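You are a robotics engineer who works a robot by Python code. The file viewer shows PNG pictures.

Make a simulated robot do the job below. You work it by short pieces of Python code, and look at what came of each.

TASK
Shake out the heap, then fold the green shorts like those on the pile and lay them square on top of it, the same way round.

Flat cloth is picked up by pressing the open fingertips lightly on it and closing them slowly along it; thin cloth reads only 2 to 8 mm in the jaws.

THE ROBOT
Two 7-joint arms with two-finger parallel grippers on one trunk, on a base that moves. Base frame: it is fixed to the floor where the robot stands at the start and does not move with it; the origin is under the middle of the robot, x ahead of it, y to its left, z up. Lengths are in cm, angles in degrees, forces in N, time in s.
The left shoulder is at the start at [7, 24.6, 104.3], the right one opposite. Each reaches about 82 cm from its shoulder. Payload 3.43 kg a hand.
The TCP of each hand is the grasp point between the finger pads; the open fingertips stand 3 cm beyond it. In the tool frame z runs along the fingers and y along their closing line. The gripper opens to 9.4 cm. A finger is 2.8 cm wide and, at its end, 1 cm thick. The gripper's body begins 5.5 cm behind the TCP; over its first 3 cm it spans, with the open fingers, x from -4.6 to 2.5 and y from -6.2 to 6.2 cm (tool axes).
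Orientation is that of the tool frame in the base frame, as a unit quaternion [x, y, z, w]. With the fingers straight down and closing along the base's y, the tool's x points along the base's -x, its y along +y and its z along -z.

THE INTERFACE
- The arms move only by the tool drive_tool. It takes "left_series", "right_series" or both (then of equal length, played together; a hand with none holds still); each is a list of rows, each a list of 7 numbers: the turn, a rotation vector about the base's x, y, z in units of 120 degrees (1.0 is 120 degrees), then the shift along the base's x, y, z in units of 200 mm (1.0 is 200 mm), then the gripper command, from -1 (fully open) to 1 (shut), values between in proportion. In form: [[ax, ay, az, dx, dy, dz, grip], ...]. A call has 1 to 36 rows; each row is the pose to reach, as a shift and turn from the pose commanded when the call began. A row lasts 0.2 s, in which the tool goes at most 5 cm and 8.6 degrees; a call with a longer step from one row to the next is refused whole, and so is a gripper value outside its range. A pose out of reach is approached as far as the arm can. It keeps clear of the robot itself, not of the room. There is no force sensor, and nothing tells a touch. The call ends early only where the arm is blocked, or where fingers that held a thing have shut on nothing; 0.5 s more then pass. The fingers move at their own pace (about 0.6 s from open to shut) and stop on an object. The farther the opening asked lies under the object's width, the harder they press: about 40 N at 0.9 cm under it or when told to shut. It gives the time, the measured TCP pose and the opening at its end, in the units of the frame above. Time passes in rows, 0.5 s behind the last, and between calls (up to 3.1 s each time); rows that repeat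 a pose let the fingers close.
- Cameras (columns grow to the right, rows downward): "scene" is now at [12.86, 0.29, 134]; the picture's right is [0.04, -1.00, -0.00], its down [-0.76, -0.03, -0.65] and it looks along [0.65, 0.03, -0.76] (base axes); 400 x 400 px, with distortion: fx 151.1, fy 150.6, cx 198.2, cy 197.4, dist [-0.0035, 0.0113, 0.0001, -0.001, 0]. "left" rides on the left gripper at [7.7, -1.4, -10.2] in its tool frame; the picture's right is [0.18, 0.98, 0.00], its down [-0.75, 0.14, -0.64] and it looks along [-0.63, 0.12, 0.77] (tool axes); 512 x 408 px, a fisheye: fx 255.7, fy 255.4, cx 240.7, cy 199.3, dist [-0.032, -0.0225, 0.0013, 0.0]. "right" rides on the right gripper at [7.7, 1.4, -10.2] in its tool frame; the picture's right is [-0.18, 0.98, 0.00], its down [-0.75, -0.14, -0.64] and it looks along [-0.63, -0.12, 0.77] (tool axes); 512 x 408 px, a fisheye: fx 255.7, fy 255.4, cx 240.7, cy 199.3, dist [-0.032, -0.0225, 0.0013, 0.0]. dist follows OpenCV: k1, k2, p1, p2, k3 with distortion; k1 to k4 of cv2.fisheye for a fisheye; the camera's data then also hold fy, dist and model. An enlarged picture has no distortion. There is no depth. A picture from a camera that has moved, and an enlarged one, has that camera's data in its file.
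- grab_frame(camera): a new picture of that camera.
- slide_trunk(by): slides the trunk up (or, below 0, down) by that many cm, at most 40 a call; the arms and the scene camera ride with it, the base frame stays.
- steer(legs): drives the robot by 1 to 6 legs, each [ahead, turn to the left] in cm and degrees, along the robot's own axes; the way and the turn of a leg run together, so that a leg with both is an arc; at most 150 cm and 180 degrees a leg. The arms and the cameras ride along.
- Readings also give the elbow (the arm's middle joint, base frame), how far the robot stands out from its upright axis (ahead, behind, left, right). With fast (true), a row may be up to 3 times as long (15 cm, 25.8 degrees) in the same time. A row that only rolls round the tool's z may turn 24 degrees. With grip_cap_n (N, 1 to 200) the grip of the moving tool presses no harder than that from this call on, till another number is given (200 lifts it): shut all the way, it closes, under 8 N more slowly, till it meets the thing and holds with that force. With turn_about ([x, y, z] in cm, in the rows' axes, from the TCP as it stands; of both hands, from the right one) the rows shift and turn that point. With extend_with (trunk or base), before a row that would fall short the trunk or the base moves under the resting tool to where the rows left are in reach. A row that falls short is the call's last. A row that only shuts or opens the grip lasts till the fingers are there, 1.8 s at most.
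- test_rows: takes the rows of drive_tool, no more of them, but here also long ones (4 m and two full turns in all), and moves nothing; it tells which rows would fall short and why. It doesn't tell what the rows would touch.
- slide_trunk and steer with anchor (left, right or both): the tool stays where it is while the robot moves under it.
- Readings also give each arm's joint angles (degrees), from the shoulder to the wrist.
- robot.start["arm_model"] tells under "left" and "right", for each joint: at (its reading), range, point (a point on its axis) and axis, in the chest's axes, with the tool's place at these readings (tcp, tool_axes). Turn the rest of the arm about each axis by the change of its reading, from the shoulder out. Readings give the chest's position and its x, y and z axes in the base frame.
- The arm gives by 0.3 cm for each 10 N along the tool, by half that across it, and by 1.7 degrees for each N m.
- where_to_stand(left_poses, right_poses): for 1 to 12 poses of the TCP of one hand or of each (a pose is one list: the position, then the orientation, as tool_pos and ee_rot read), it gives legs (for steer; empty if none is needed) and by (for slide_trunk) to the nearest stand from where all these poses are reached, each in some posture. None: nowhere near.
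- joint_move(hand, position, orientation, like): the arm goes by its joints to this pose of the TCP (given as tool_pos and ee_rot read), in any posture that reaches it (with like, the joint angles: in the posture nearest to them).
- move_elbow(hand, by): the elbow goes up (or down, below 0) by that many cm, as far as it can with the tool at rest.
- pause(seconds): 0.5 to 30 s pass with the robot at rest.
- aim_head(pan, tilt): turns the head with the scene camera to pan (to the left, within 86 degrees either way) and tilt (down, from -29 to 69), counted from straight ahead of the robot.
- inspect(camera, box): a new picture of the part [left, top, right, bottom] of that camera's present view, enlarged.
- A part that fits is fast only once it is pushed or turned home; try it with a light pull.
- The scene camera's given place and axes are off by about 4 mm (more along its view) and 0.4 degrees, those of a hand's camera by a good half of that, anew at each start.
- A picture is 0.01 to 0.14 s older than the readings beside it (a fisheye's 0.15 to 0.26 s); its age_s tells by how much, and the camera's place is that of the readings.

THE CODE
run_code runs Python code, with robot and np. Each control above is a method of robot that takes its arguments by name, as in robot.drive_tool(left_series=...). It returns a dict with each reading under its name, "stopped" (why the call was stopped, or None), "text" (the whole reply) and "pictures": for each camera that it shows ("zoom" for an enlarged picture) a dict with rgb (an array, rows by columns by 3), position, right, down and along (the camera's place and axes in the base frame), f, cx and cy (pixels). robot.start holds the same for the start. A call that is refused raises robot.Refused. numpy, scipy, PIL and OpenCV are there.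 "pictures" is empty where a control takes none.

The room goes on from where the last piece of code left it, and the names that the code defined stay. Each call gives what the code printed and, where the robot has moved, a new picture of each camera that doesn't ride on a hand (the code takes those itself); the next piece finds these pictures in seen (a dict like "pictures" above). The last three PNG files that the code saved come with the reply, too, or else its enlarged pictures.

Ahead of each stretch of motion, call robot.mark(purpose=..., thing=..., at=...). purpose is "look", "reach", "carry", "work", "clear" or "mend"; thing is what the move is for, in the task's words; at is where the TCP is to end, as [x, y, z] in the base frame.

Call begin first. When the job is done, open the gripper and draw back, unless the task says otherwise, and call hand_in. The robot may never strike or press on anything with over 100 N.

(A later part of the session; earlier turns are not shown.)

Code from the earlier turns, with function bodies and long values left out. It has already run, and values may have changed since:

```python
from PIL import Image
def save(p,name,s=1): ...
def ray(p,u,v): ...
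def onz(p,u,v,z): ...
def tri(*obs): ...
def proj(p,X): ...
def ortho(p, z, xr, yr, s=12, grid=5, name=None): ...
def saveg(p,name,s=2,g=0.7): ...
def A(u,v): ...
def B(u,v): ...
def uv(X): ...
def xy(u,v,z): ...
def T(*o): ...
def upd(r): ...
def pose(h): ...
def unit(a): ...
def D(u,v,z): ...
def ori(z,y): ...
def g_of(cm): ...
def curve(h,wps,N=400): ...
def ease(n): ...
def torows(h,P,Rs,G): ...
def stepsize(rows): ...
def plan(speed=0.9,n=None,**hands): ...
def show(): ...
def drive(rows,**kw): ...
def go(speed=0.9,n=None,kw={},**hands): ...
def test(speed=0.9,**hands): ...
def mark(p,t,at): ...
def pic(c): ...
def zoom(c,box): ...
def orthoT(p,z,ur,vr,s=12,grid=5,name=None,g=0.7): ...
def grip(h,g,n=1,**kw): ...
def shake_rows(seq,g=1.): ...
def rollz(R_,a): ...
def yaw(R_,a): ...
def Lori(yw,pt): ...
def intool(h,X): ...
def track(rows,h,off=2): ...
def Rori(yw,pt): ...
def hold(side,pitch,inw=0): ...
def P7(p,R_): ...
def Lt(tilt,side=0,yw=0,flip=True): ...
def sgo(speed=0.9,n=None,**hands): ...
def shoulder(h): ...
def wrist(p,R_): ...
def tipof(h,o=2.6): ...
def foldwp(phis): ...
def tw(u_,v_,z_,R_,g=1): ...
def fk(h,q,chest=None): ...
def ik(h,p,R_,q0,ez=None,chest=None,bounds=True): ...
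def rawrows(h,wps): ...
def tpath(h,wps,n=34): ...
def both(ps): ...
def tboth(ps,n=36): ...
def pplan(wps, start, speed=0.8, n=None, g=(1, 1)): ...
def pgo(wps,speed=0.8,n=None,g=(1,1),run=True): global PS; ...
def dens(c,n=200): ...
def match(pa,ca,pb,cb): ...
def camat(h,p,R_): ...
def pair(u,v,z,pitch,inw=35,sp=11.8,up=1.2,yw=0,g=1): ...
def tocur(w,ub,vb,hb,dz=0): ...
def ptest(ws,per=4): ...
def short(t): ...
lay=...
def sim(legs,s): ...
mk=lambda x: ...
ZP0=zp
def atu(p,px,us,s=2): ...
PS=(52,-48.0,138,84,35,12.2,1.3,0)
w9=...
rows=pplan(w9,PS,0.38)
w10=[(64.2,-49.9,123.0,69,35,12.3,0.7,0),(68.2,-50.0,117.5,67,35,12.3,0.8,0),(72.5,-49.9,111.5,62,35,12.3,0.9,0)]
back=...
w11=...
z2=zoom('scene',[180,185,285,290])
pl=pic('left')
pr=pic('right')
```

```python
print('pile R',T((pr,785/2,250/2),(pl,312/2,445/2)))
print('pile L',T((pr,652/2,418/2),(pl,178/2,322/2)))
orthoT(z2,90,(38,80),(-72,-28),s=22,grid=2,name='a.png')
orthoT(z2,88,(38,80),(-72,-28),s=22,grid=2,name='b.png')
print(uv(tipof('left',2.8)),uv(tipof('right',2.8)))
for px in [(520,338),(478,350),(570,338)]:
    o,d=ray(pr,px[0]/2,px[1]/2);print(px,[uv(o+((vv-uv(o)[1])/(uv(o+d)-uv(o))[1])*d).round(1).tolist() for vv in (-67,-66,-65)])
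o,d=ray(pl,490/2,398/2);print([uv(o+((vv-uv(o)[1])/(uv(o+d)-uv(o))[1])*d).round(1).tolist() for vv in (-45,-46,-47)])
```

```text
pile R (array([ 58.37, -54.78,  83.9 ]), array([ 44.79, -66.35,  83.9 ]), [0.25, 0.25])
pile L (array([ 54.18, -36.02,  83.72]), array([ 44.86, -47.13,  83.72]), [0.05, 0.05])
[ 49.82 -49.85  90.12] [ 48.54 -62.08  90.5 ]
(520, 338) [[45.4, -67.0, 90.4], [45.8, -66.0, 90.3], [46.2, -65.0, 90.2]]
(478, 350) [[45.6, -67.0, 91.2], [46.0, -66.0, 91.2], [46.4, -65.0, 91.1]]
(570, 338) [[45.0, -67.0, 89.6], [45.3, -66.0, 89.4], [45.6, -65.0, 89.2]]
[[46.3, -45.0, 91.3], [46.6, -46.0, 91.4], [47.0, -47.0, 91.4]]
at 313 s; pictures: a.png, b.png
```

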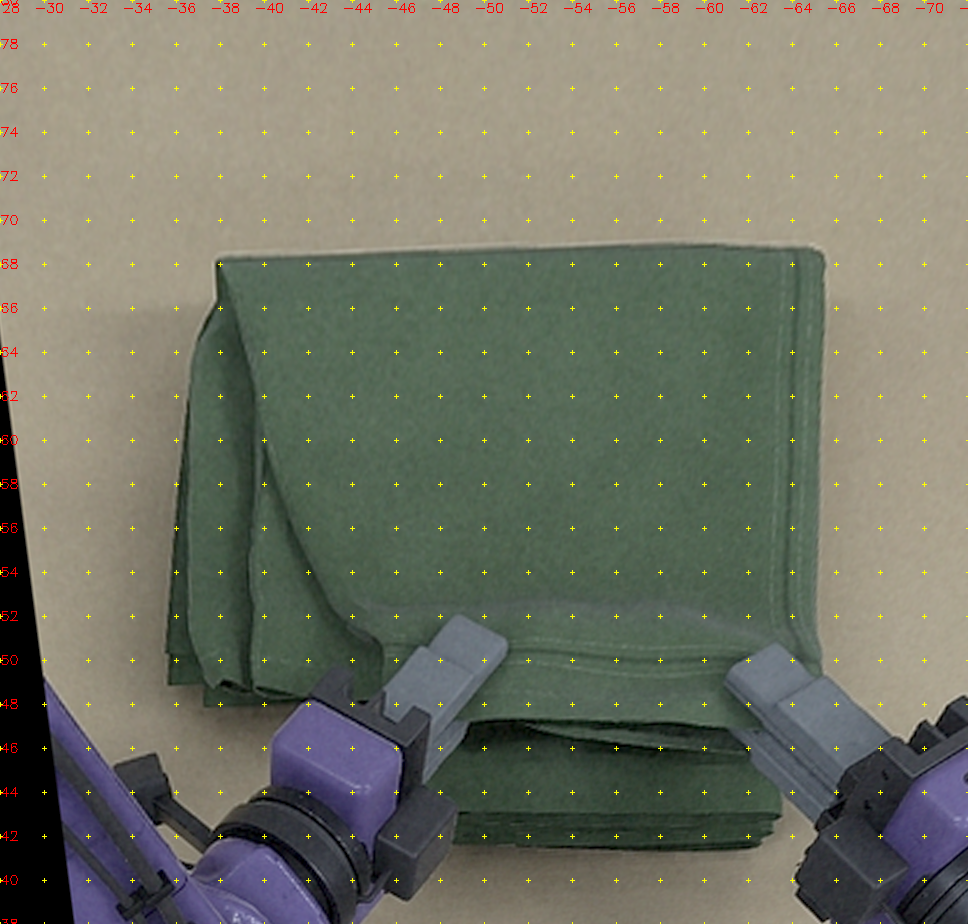

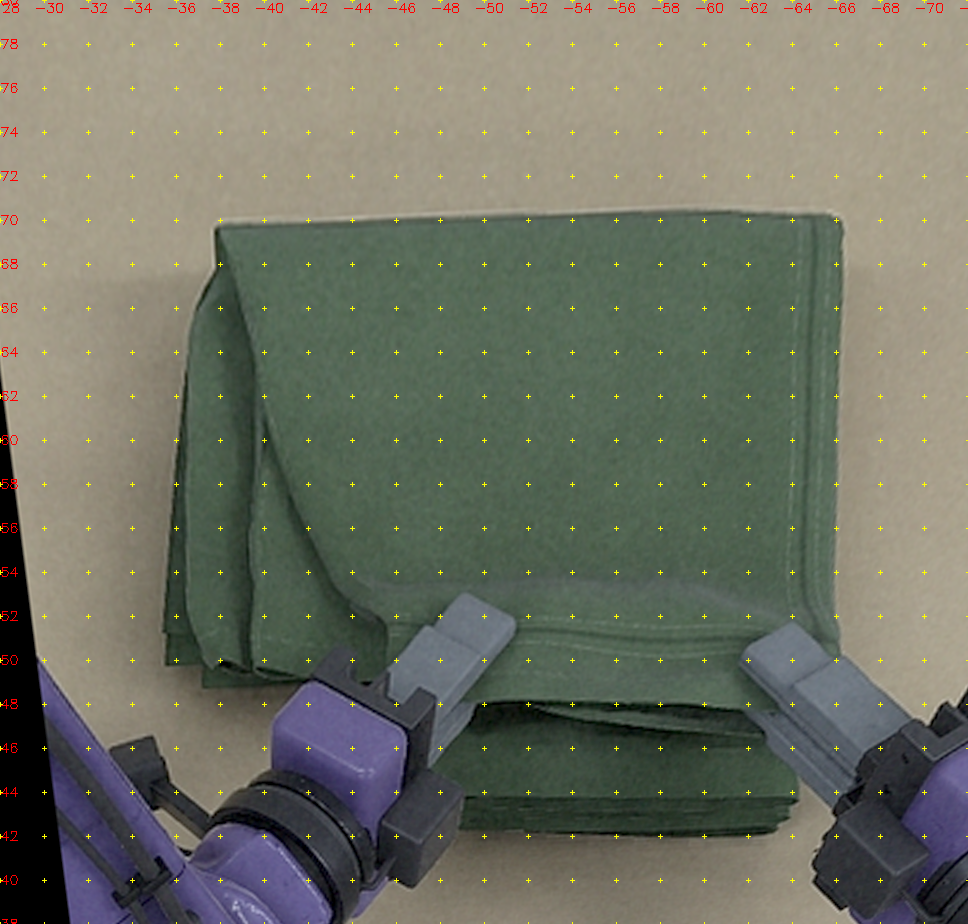

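```python
w12=[(48.3,-50.0,86.9,19,35,12.3,1.0,0)]
print(ptest(w12+[(42.5,-50.0,87.6,19,35,12.3,1.0,0)],per=4)[:500])
mark('work','green shorts',pair(*w12[-1])[0][0])
r=pgo(w12,0.2)
show()
z2=zoom('scene',[180,185,285,290]); 
orthoT(z2,87.3,(38,80),(-72,-28),s=22,grid=2,name='b.png')
pl=pic('left');saveg(pl,'l.png',s=2);pr=pic('right');saveg(pr,'r.png',s=2)
```

```text
every row is in reach
left uvz [ 46.16 -48.39  87.69] z [ 0.77 -0.57 -0.27] y [0.33 0.01 0.94] open 0.83 elbow [ 42.89 -22.46 120.5 ] q [89.3, -12.2, 31.4, 108.6, -42.7, 99.4, -145.3]
right uvz [ 45.25 -63.88  88.04] z [ 0.77  0.58 -0.27] y [-0.32 -0.   -0.95] open 0.64 elbow [  6.56 -89.37 111.5 ] q [131.6, 119.9, -4.0, 122.3, -155.1, 16.2, -76.2]
t 314.3 base [16.53, -37.11, 13.4] chest [16.73, -36.98, 123.4] stopped None
at 314 s; pictures: scene, b.png, l.png, r.png
```

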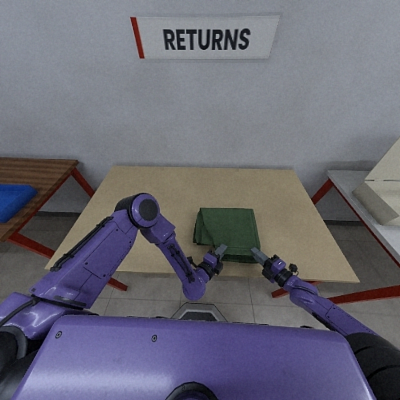

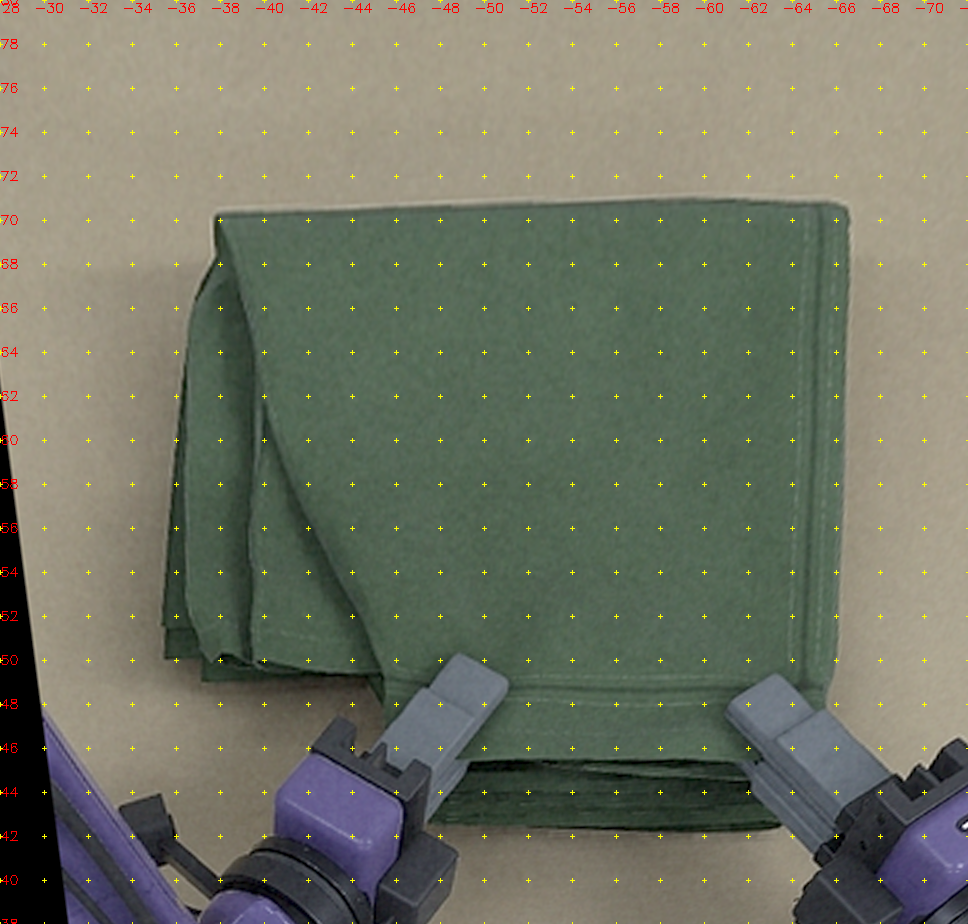

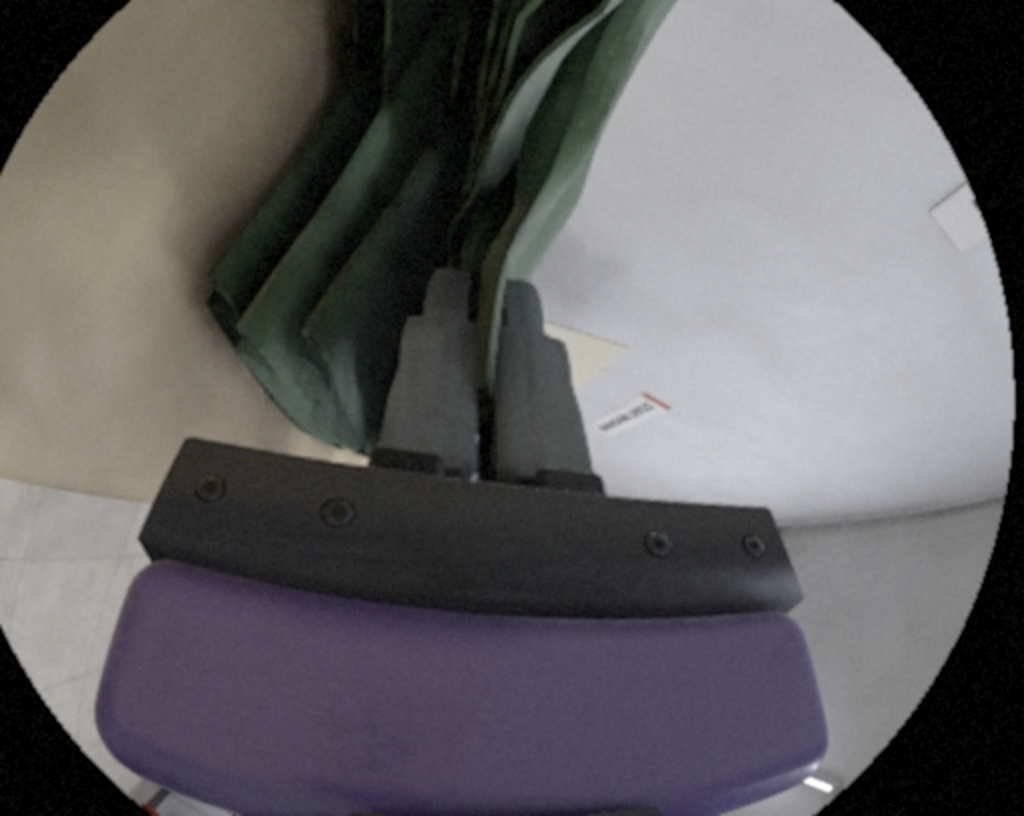

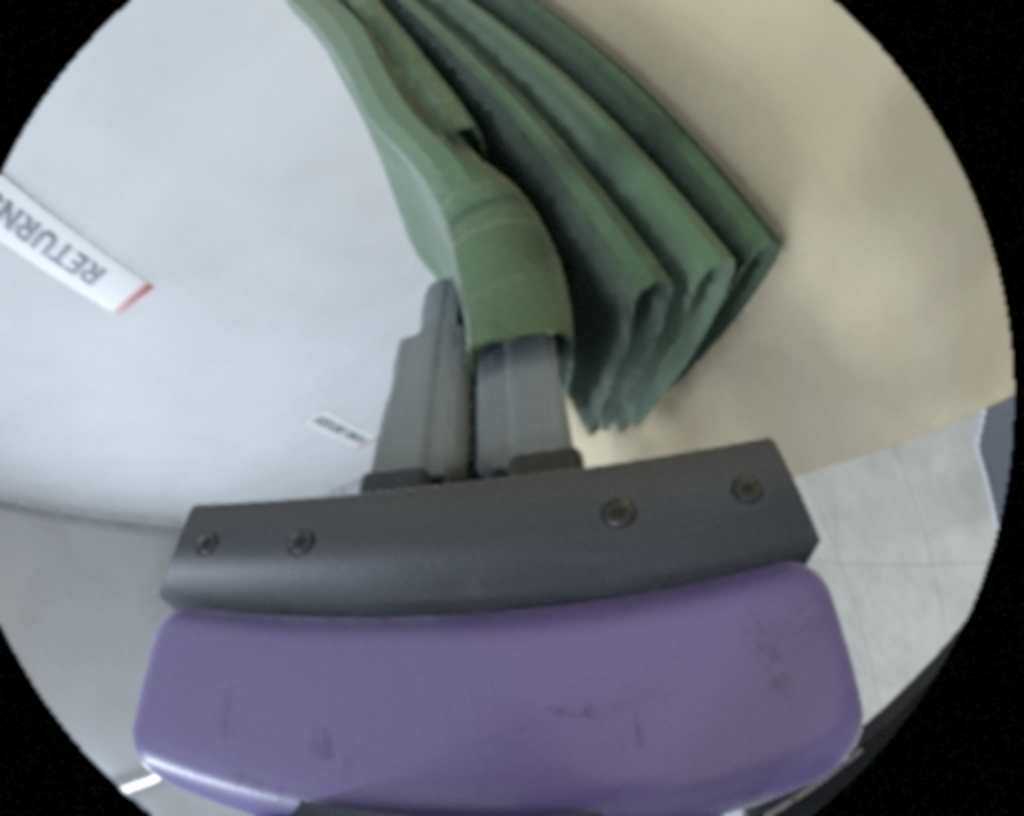

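```python
Rl=pose('left')[1];Rr=pose('right')[1]
tl=uv(tipof('left',2.8));tr=uv(tipof('right',2.8));print(tl,tr)
g2=g_of(2.0)
wl=[tw(*(tl+[-2.5,1.3,0.1]),Rl,g2),tw(*(tl+[-6.5,3.2,0.3]),Rl,g2)]
wr=[tw(*(tr+[-2.5,-0.8,0.1]),Rr,g2),tw(*(tr+[-6.5,-2.4,0.3]),Rr,g2)]
print(tpath('left',wl,8)[:200],tpath('right',wr,8)[:200])
mark('clear','green shorts',wl[-1][0])
drive(dict(left_series=[[0]*6+[g_of(1.5)],[0]*6+[g2]],right_series=[[0]*6+[g_of(1.4)],[0]*6+[g2]]))
r=sgo(0.22,left=wl,right=wr)
show()
z2=zoom('scene',[180,185,285,290]); 
orthoT(z2,86.5,(38,80),(-72,-28),s=22,grid=2,name='b.png')
pl=pic('left');saveg(pl,'l.png',s=2);pr=pic('right');saveg(pr,'r.png',s=2)
```

```text
[ 48.33 -49.99  86.94] [ 47.41 -62.26  87.3 ]
every row is in reach every row is in reach
left uvz [ 39.69 -45.18  87.97] z [ 0.77 -0.57 -0.27] y [0.34 0.01 0.94] open 2.02 elbow [ 42.69 -22.42 119.  ] q [86.1, -12.3, 28.8, 118.2, -53.2, 116.4, -154.8]
right uvz [ 38.66 -66.26  88.28] z [ 0.77  0.58 -0.27] y [-0.32 -0.   -0.95] open 2.03 elbow [  6.12 -91.33 118.  ] q [105.0, 112.4, 9.7, 125.8, -143.7, 32.6, -96.2]
t 322.2 base [16.53, -37.11, 13.4] chest [16.73, -36.99, 123.5] stopped None
at 322 s; pictures: scene, b.png, l.png, r.png
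```

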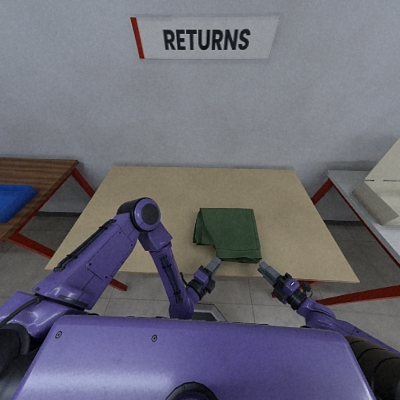

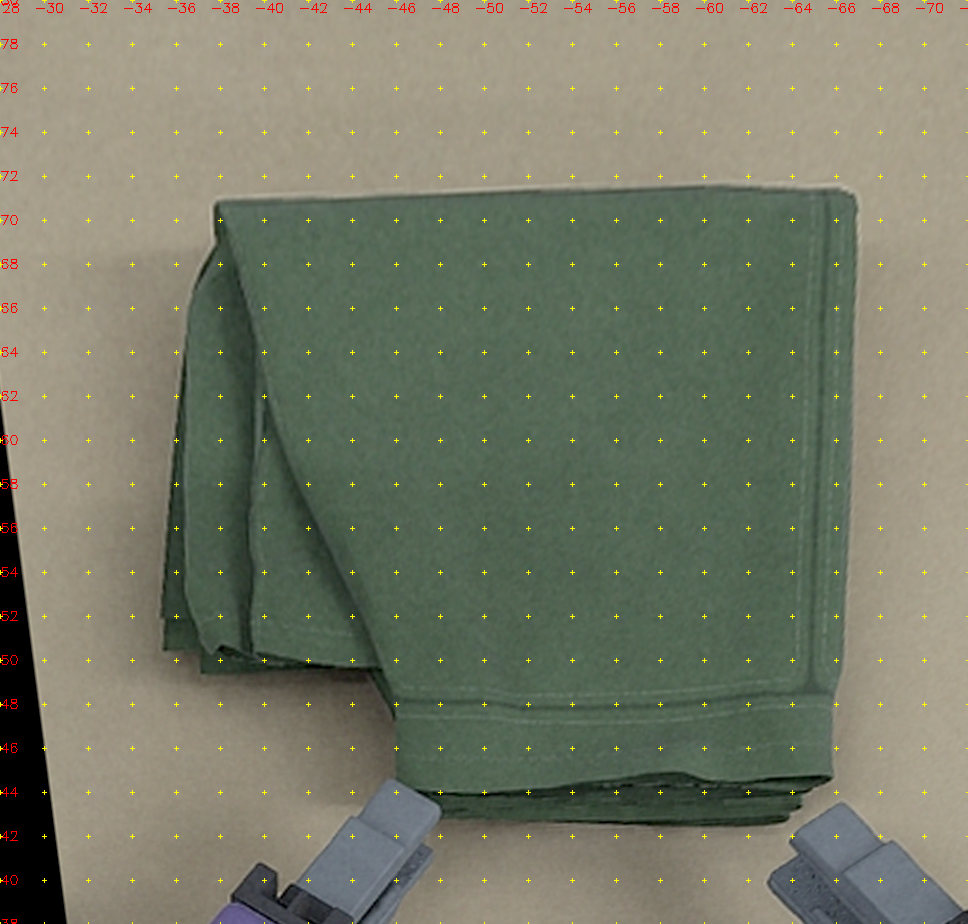

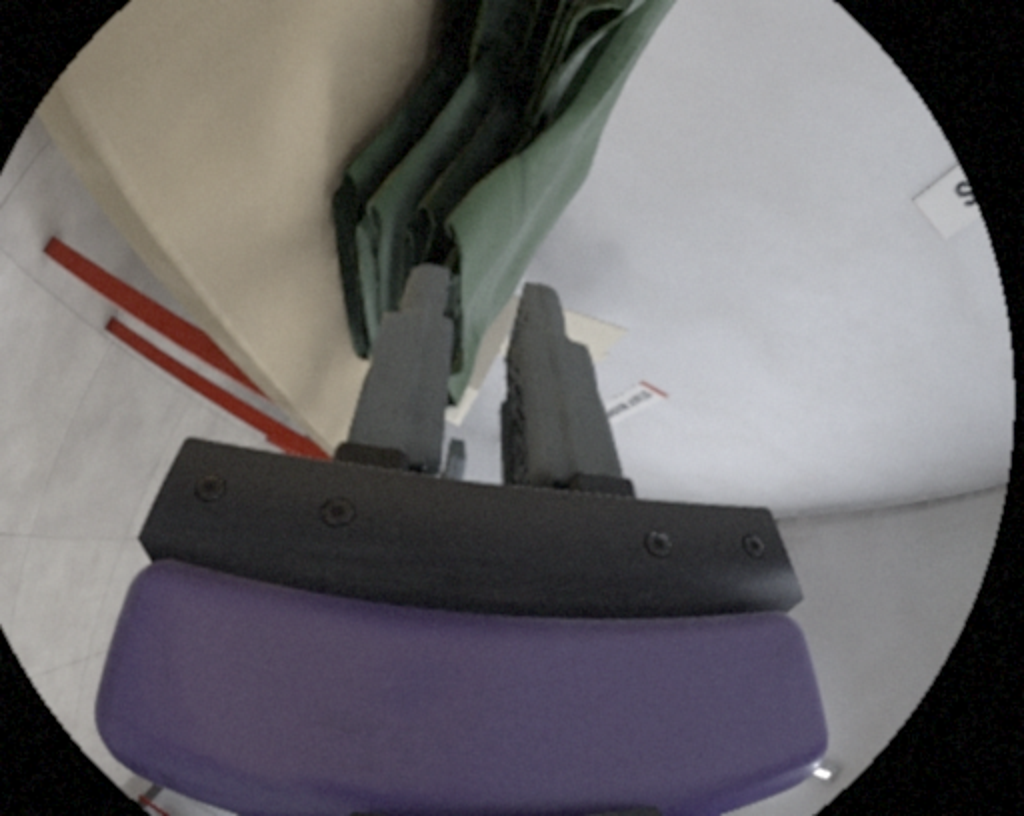

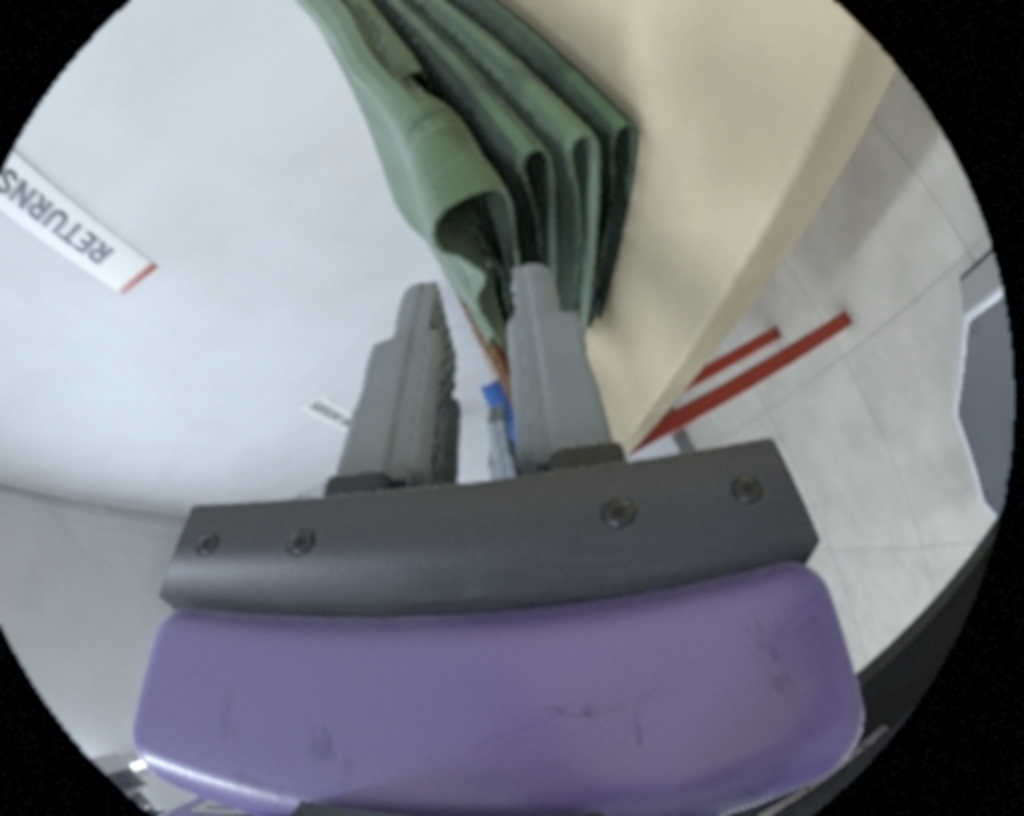

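```python
wl=[tw(40,-41,92,hold('left',28,35),g_of(5)),tw(38,-30,101,hold('left',45,35),-1)]
wr=[tw(39.5,-70,92,hold('right',28,35),g_of(5)),tw(38,-78,101,hold('right',45,35),-1)]
mark('clear','green shorts',wl[-1][0])
r=sgo(0.7,left=wl,right=wr)
show()
z2=zoom('scene',[185,195,270,275]); saveg(z2,'a.png',s=2,g=0.6)
pl=pic('left');saveg(pl,'l.png',s=2);pr=pic('right');saveg(pr,'r.png',s=2)
```

```text
NOT RUN: left hand would fall short: row 5, 6, 7, 8, 9 (row 5: joint 4 at its end (1 is at the shoulder); short by 2.3 cm and 3.0 degrees; the last pose is in reach with the trunk moved by -35.0 cm; with extend_with the robot looks for a place from which the rows are in reach)
left uvz [ 39.69 -45.18  87.97] z [ 0.77 -0.57 -0.27] y [0.34 0.01 0.94] open 2.02 elbow [ 42.69 -22.42 119.  ] q [86.1, -12.3, 28.8, 118.2, -53.2, 116.4, -154.8]
right uvz [ 38.66 -66.26  88.28] z [ 0.77  0.58 -0.27] y [-0.32 -0.   -0.95] open 2.03 elbow [  6.12 -91.33 118.  ] q [105.0, 112.4, 9.7, 125.8, -143.7, 32.6, -96.2]
t 322.2 base [16.53, -37.11, 13.4] chest [16.73, -36.99, 123.5] stopped None
at 322 s; pictures: scene, a.png, l.png, r.png
```

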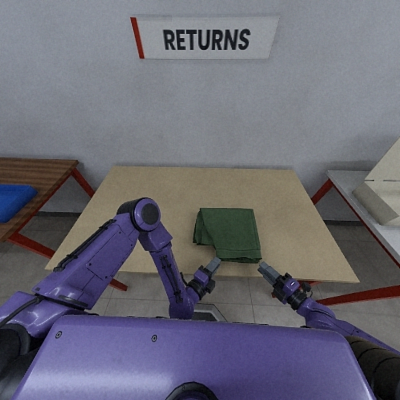

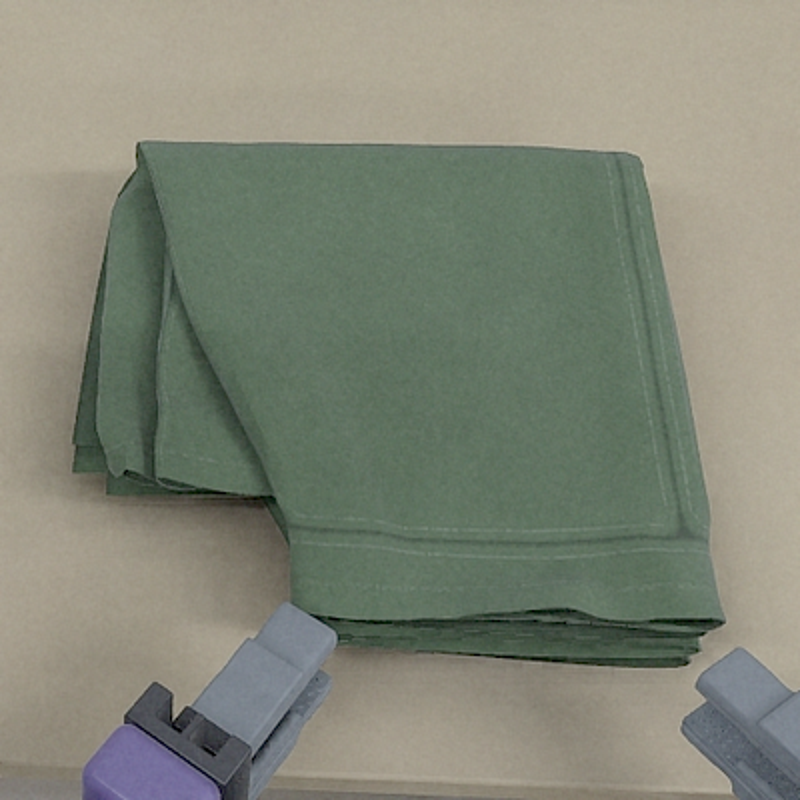

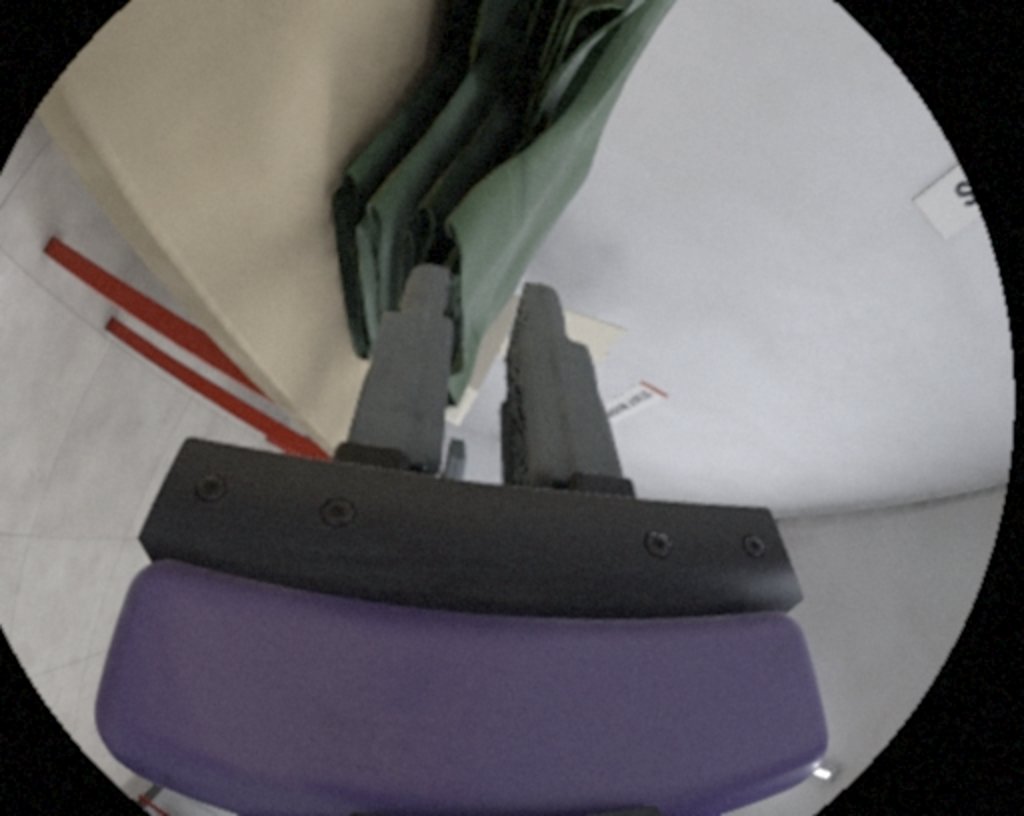

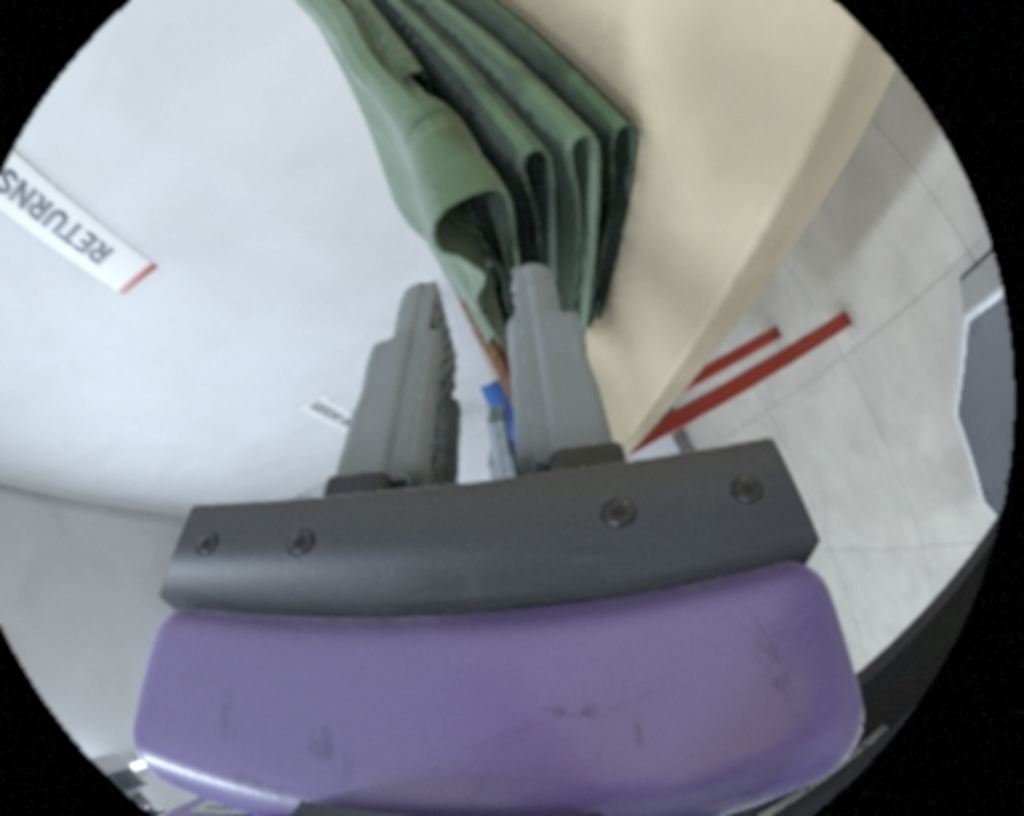

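```python
wr=[tw(39.5,-70,91,hold('right',26,35),g_of(5)),tw(38,-80,97,hold('right',38,35),-1)]
ok=None
for c in [(39,-27,93,30,40),(40,-26,92,30,45),(41,-25,92,25,45),(42,-24,93,30,50),(41,-28,91,25,35)]:
    wl=[tw(41,-41,89.5,hold('left',22,36),g_of(4.5)),tw(c[0],c[1],c[2],hold('left',c[3],c[4]),-1)]
    t=robot.test_rows(**plan(0.7,left=wl,right=wr))['text'];print(c,t[:160])
    if 'every row is in reach' in t: ok=c;break
if ok:
    mark('clear','green shorts',wl[-1][0])
    r=sgo(0.7,left=wl,right=wr)
show()
z2=zoom('scene',[185,195,270,275]); saveg(z2,'a.png',s=2,g=0.6)
pl=pic('left');saveg(pl,'l.png',s=2);pr=pic('right');saveg(pr,'r.png',s=2)
```

```text
(39, -27, 93, 30, 40) left hand would fall short: row 7, 8 (row 7: joint 4 at its end (1 is at the shoulder); short by 2.7 cm and 2.0 degrees; the last pose is in reach with the trun
(40, -26, 92, 30, 45) every row is in reach
left uvz [ 38.28 -24.04  93.  ] z [ 0.61 -0.71 -0.35] y [ 0.5  -0.    0.87] open 9.41 elbow [ 43.47 -13.16 128.7 ] q [106.5, 2.4, -9.2, 141.0, -94.0, 118.2, -131.0]
right uvz [ 36.23 -81.62  98.43] z [ 0.64  0.58 -0.51] y [-0.62 -0.   -0.78] open 9.41 elbow [  9.7  -88.65 138.2 ] q [22.2, 129.2, 93.9, 127.4, -159.2, 51.2, -53.2]
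t 324.3 base [16.53, -37.11, 13.4] chest [16.72, -37.0, 123.33] stopped None
at 324 s; pictures: scene, a.png, l.png, r.png
```

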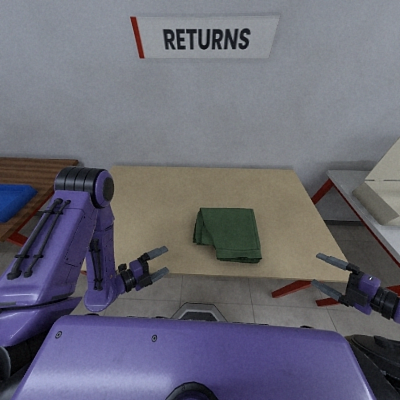

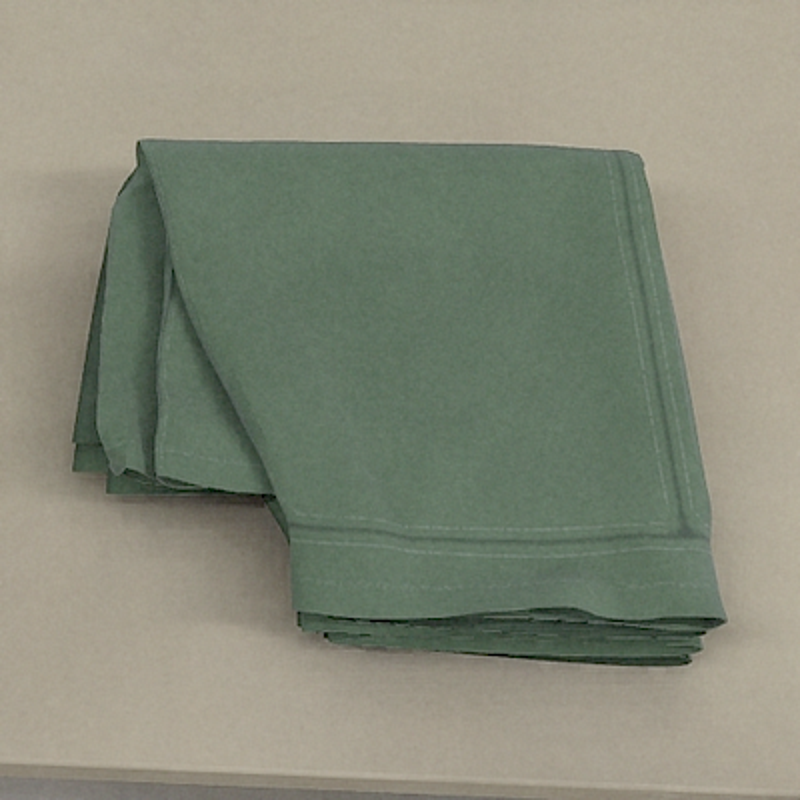

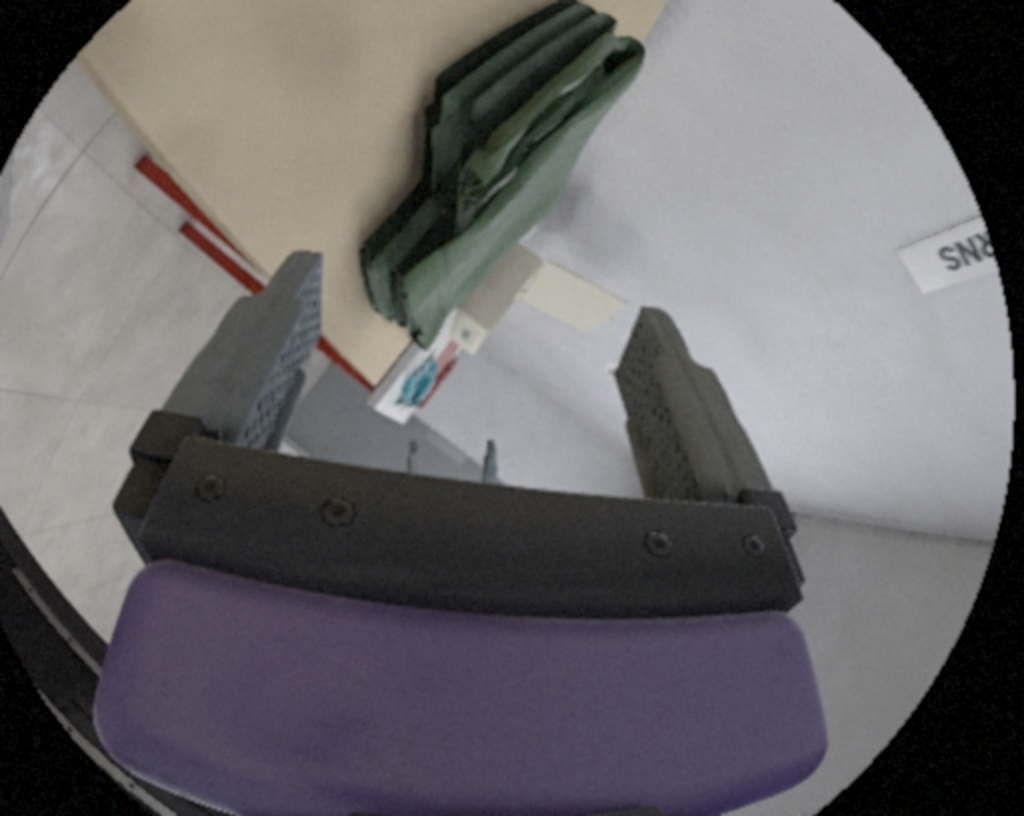

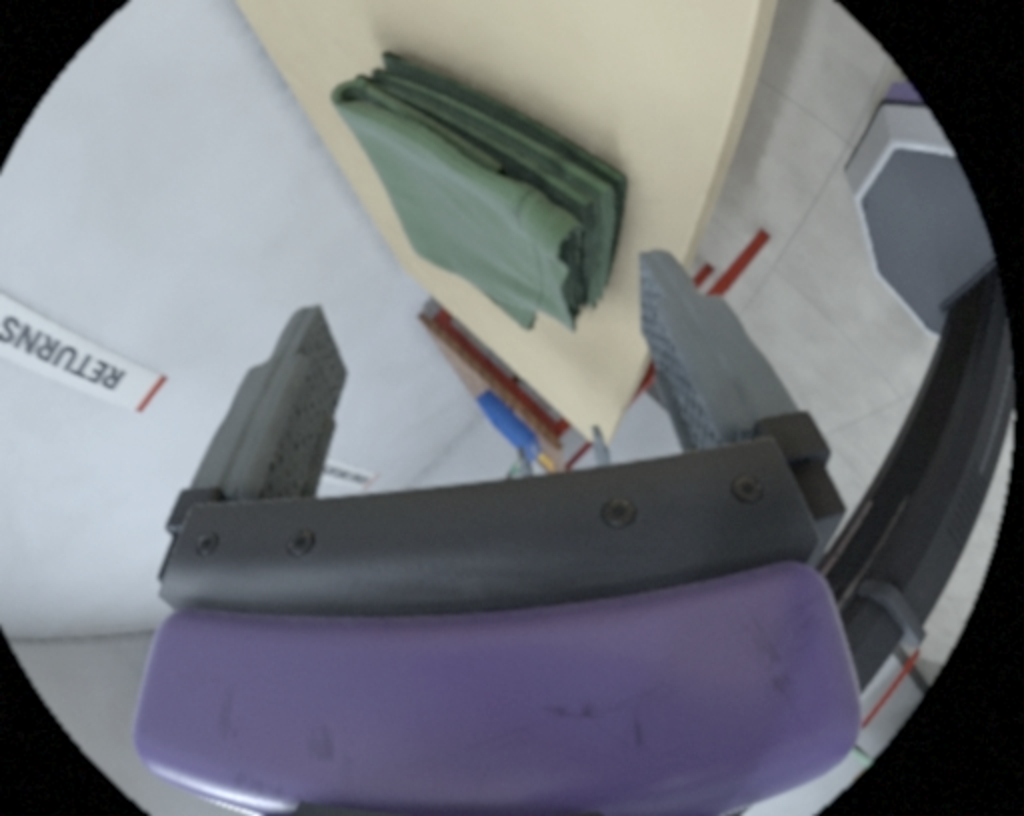

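```python
z3=zoom('left',[170,0,350,180]); saveg(z3,'b.png',s=2,g=0.5)
z4=zoom('right',[155,10,325,180]); saveg(z4,'c.png',s=2,g=0.6)
print('far left',T((z2,142/2,143/2),(pl,640/2,45/2)))
print('far right',T((z2,638/2,157/2),(pr,336/2,97/2)))
print('waist right',T((z2,724/2,622/2),(pr,577/2,230/2)))
print('waist left',T((z2,297/2,610/2),(pl,402/2,275/2)))
a=orthoT(ZP0,84.0,(38,80),(-72,-28),s=12,grid=5);b=orthoT(z2,86.3,(38,80),(-72,-28),s=12,grid=5)
Image.fromarray(np.hstack([a,b])).save('a.png')
```

```text
far left (array([ 76.78, -21.72,  87.02]), array([ 70.06, -38.19,  87.02]), [0.12, 0.12])
far right (array([ 82.87, -49.07,  87.3 ]), array([ 69.94, -66.22,  87.3 ]), [0.33, 0.33])
waist right (array([ 57.79, -54.47,  85.68]), array([ 44.28, -65.92,  85.68]), [0.53, 0.53])
waist left (array([ 53.85, -35.42,  84.68]), array([ 44.67, -46.47,  84.68]), [0.13, 0.13])
at 324 s; pictures: b.png, c.png, a.png
```

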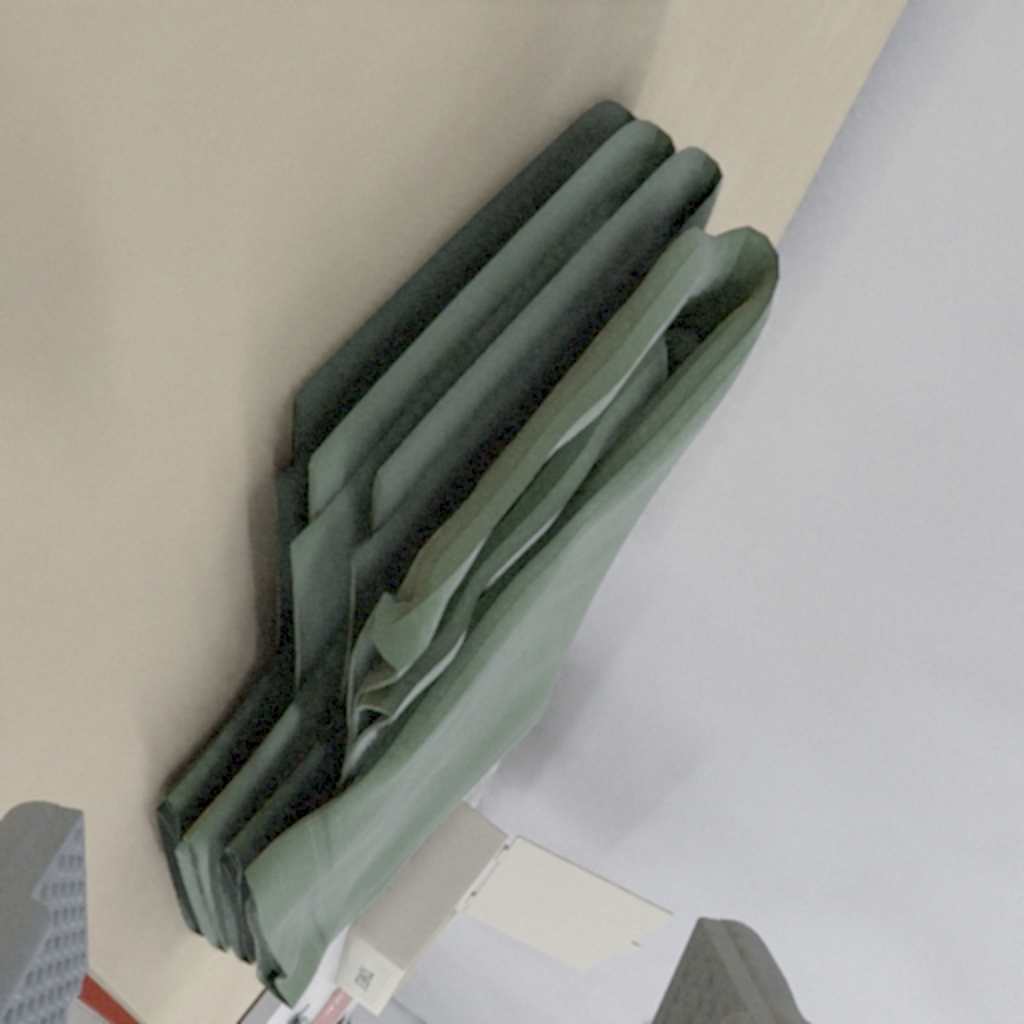

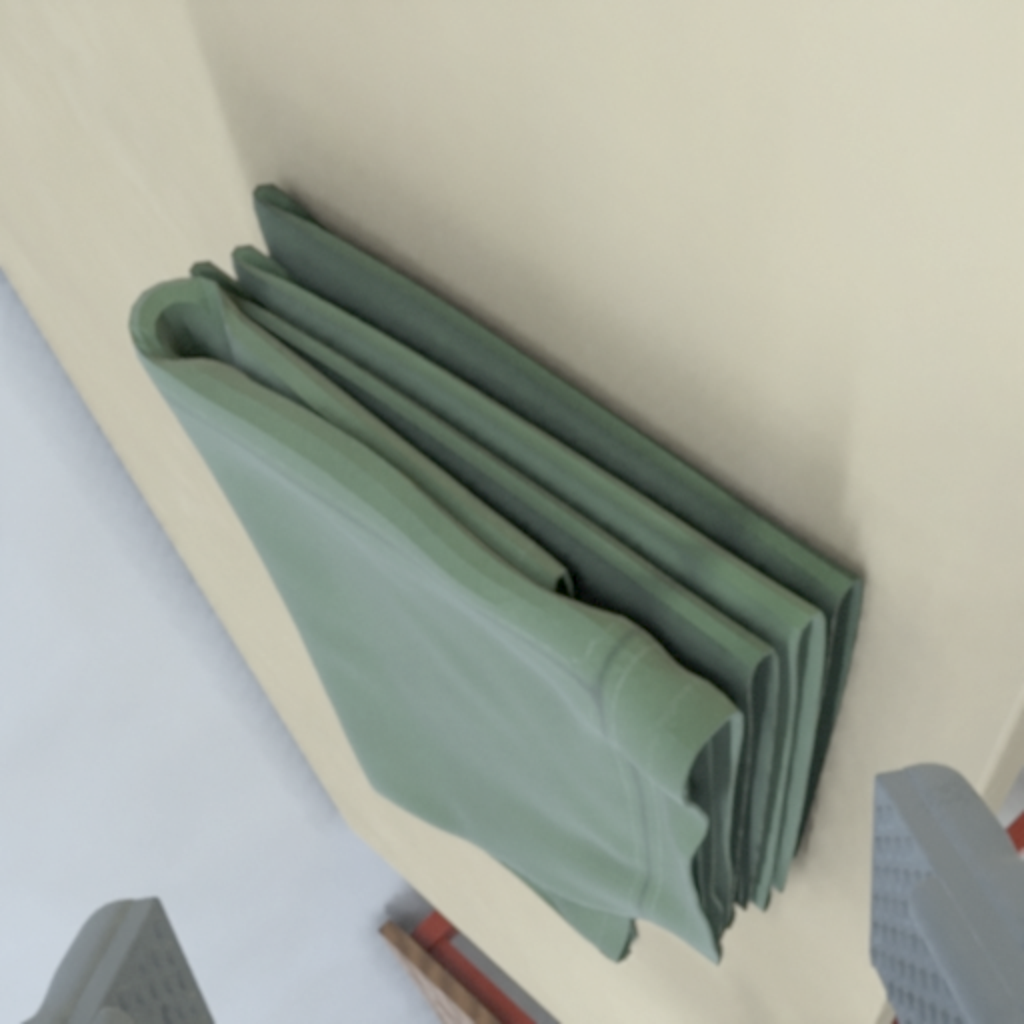

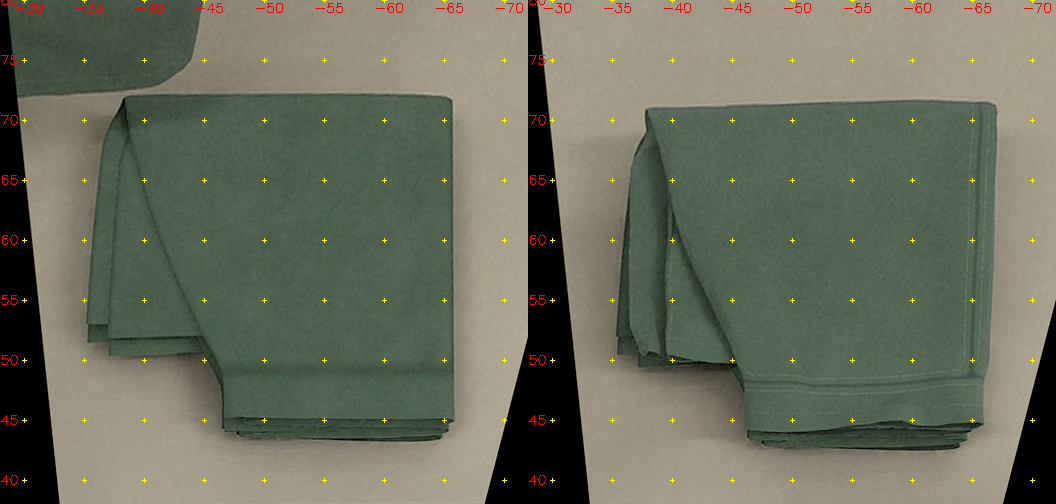

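Request:
hand_in()

```text
Handed in.
```

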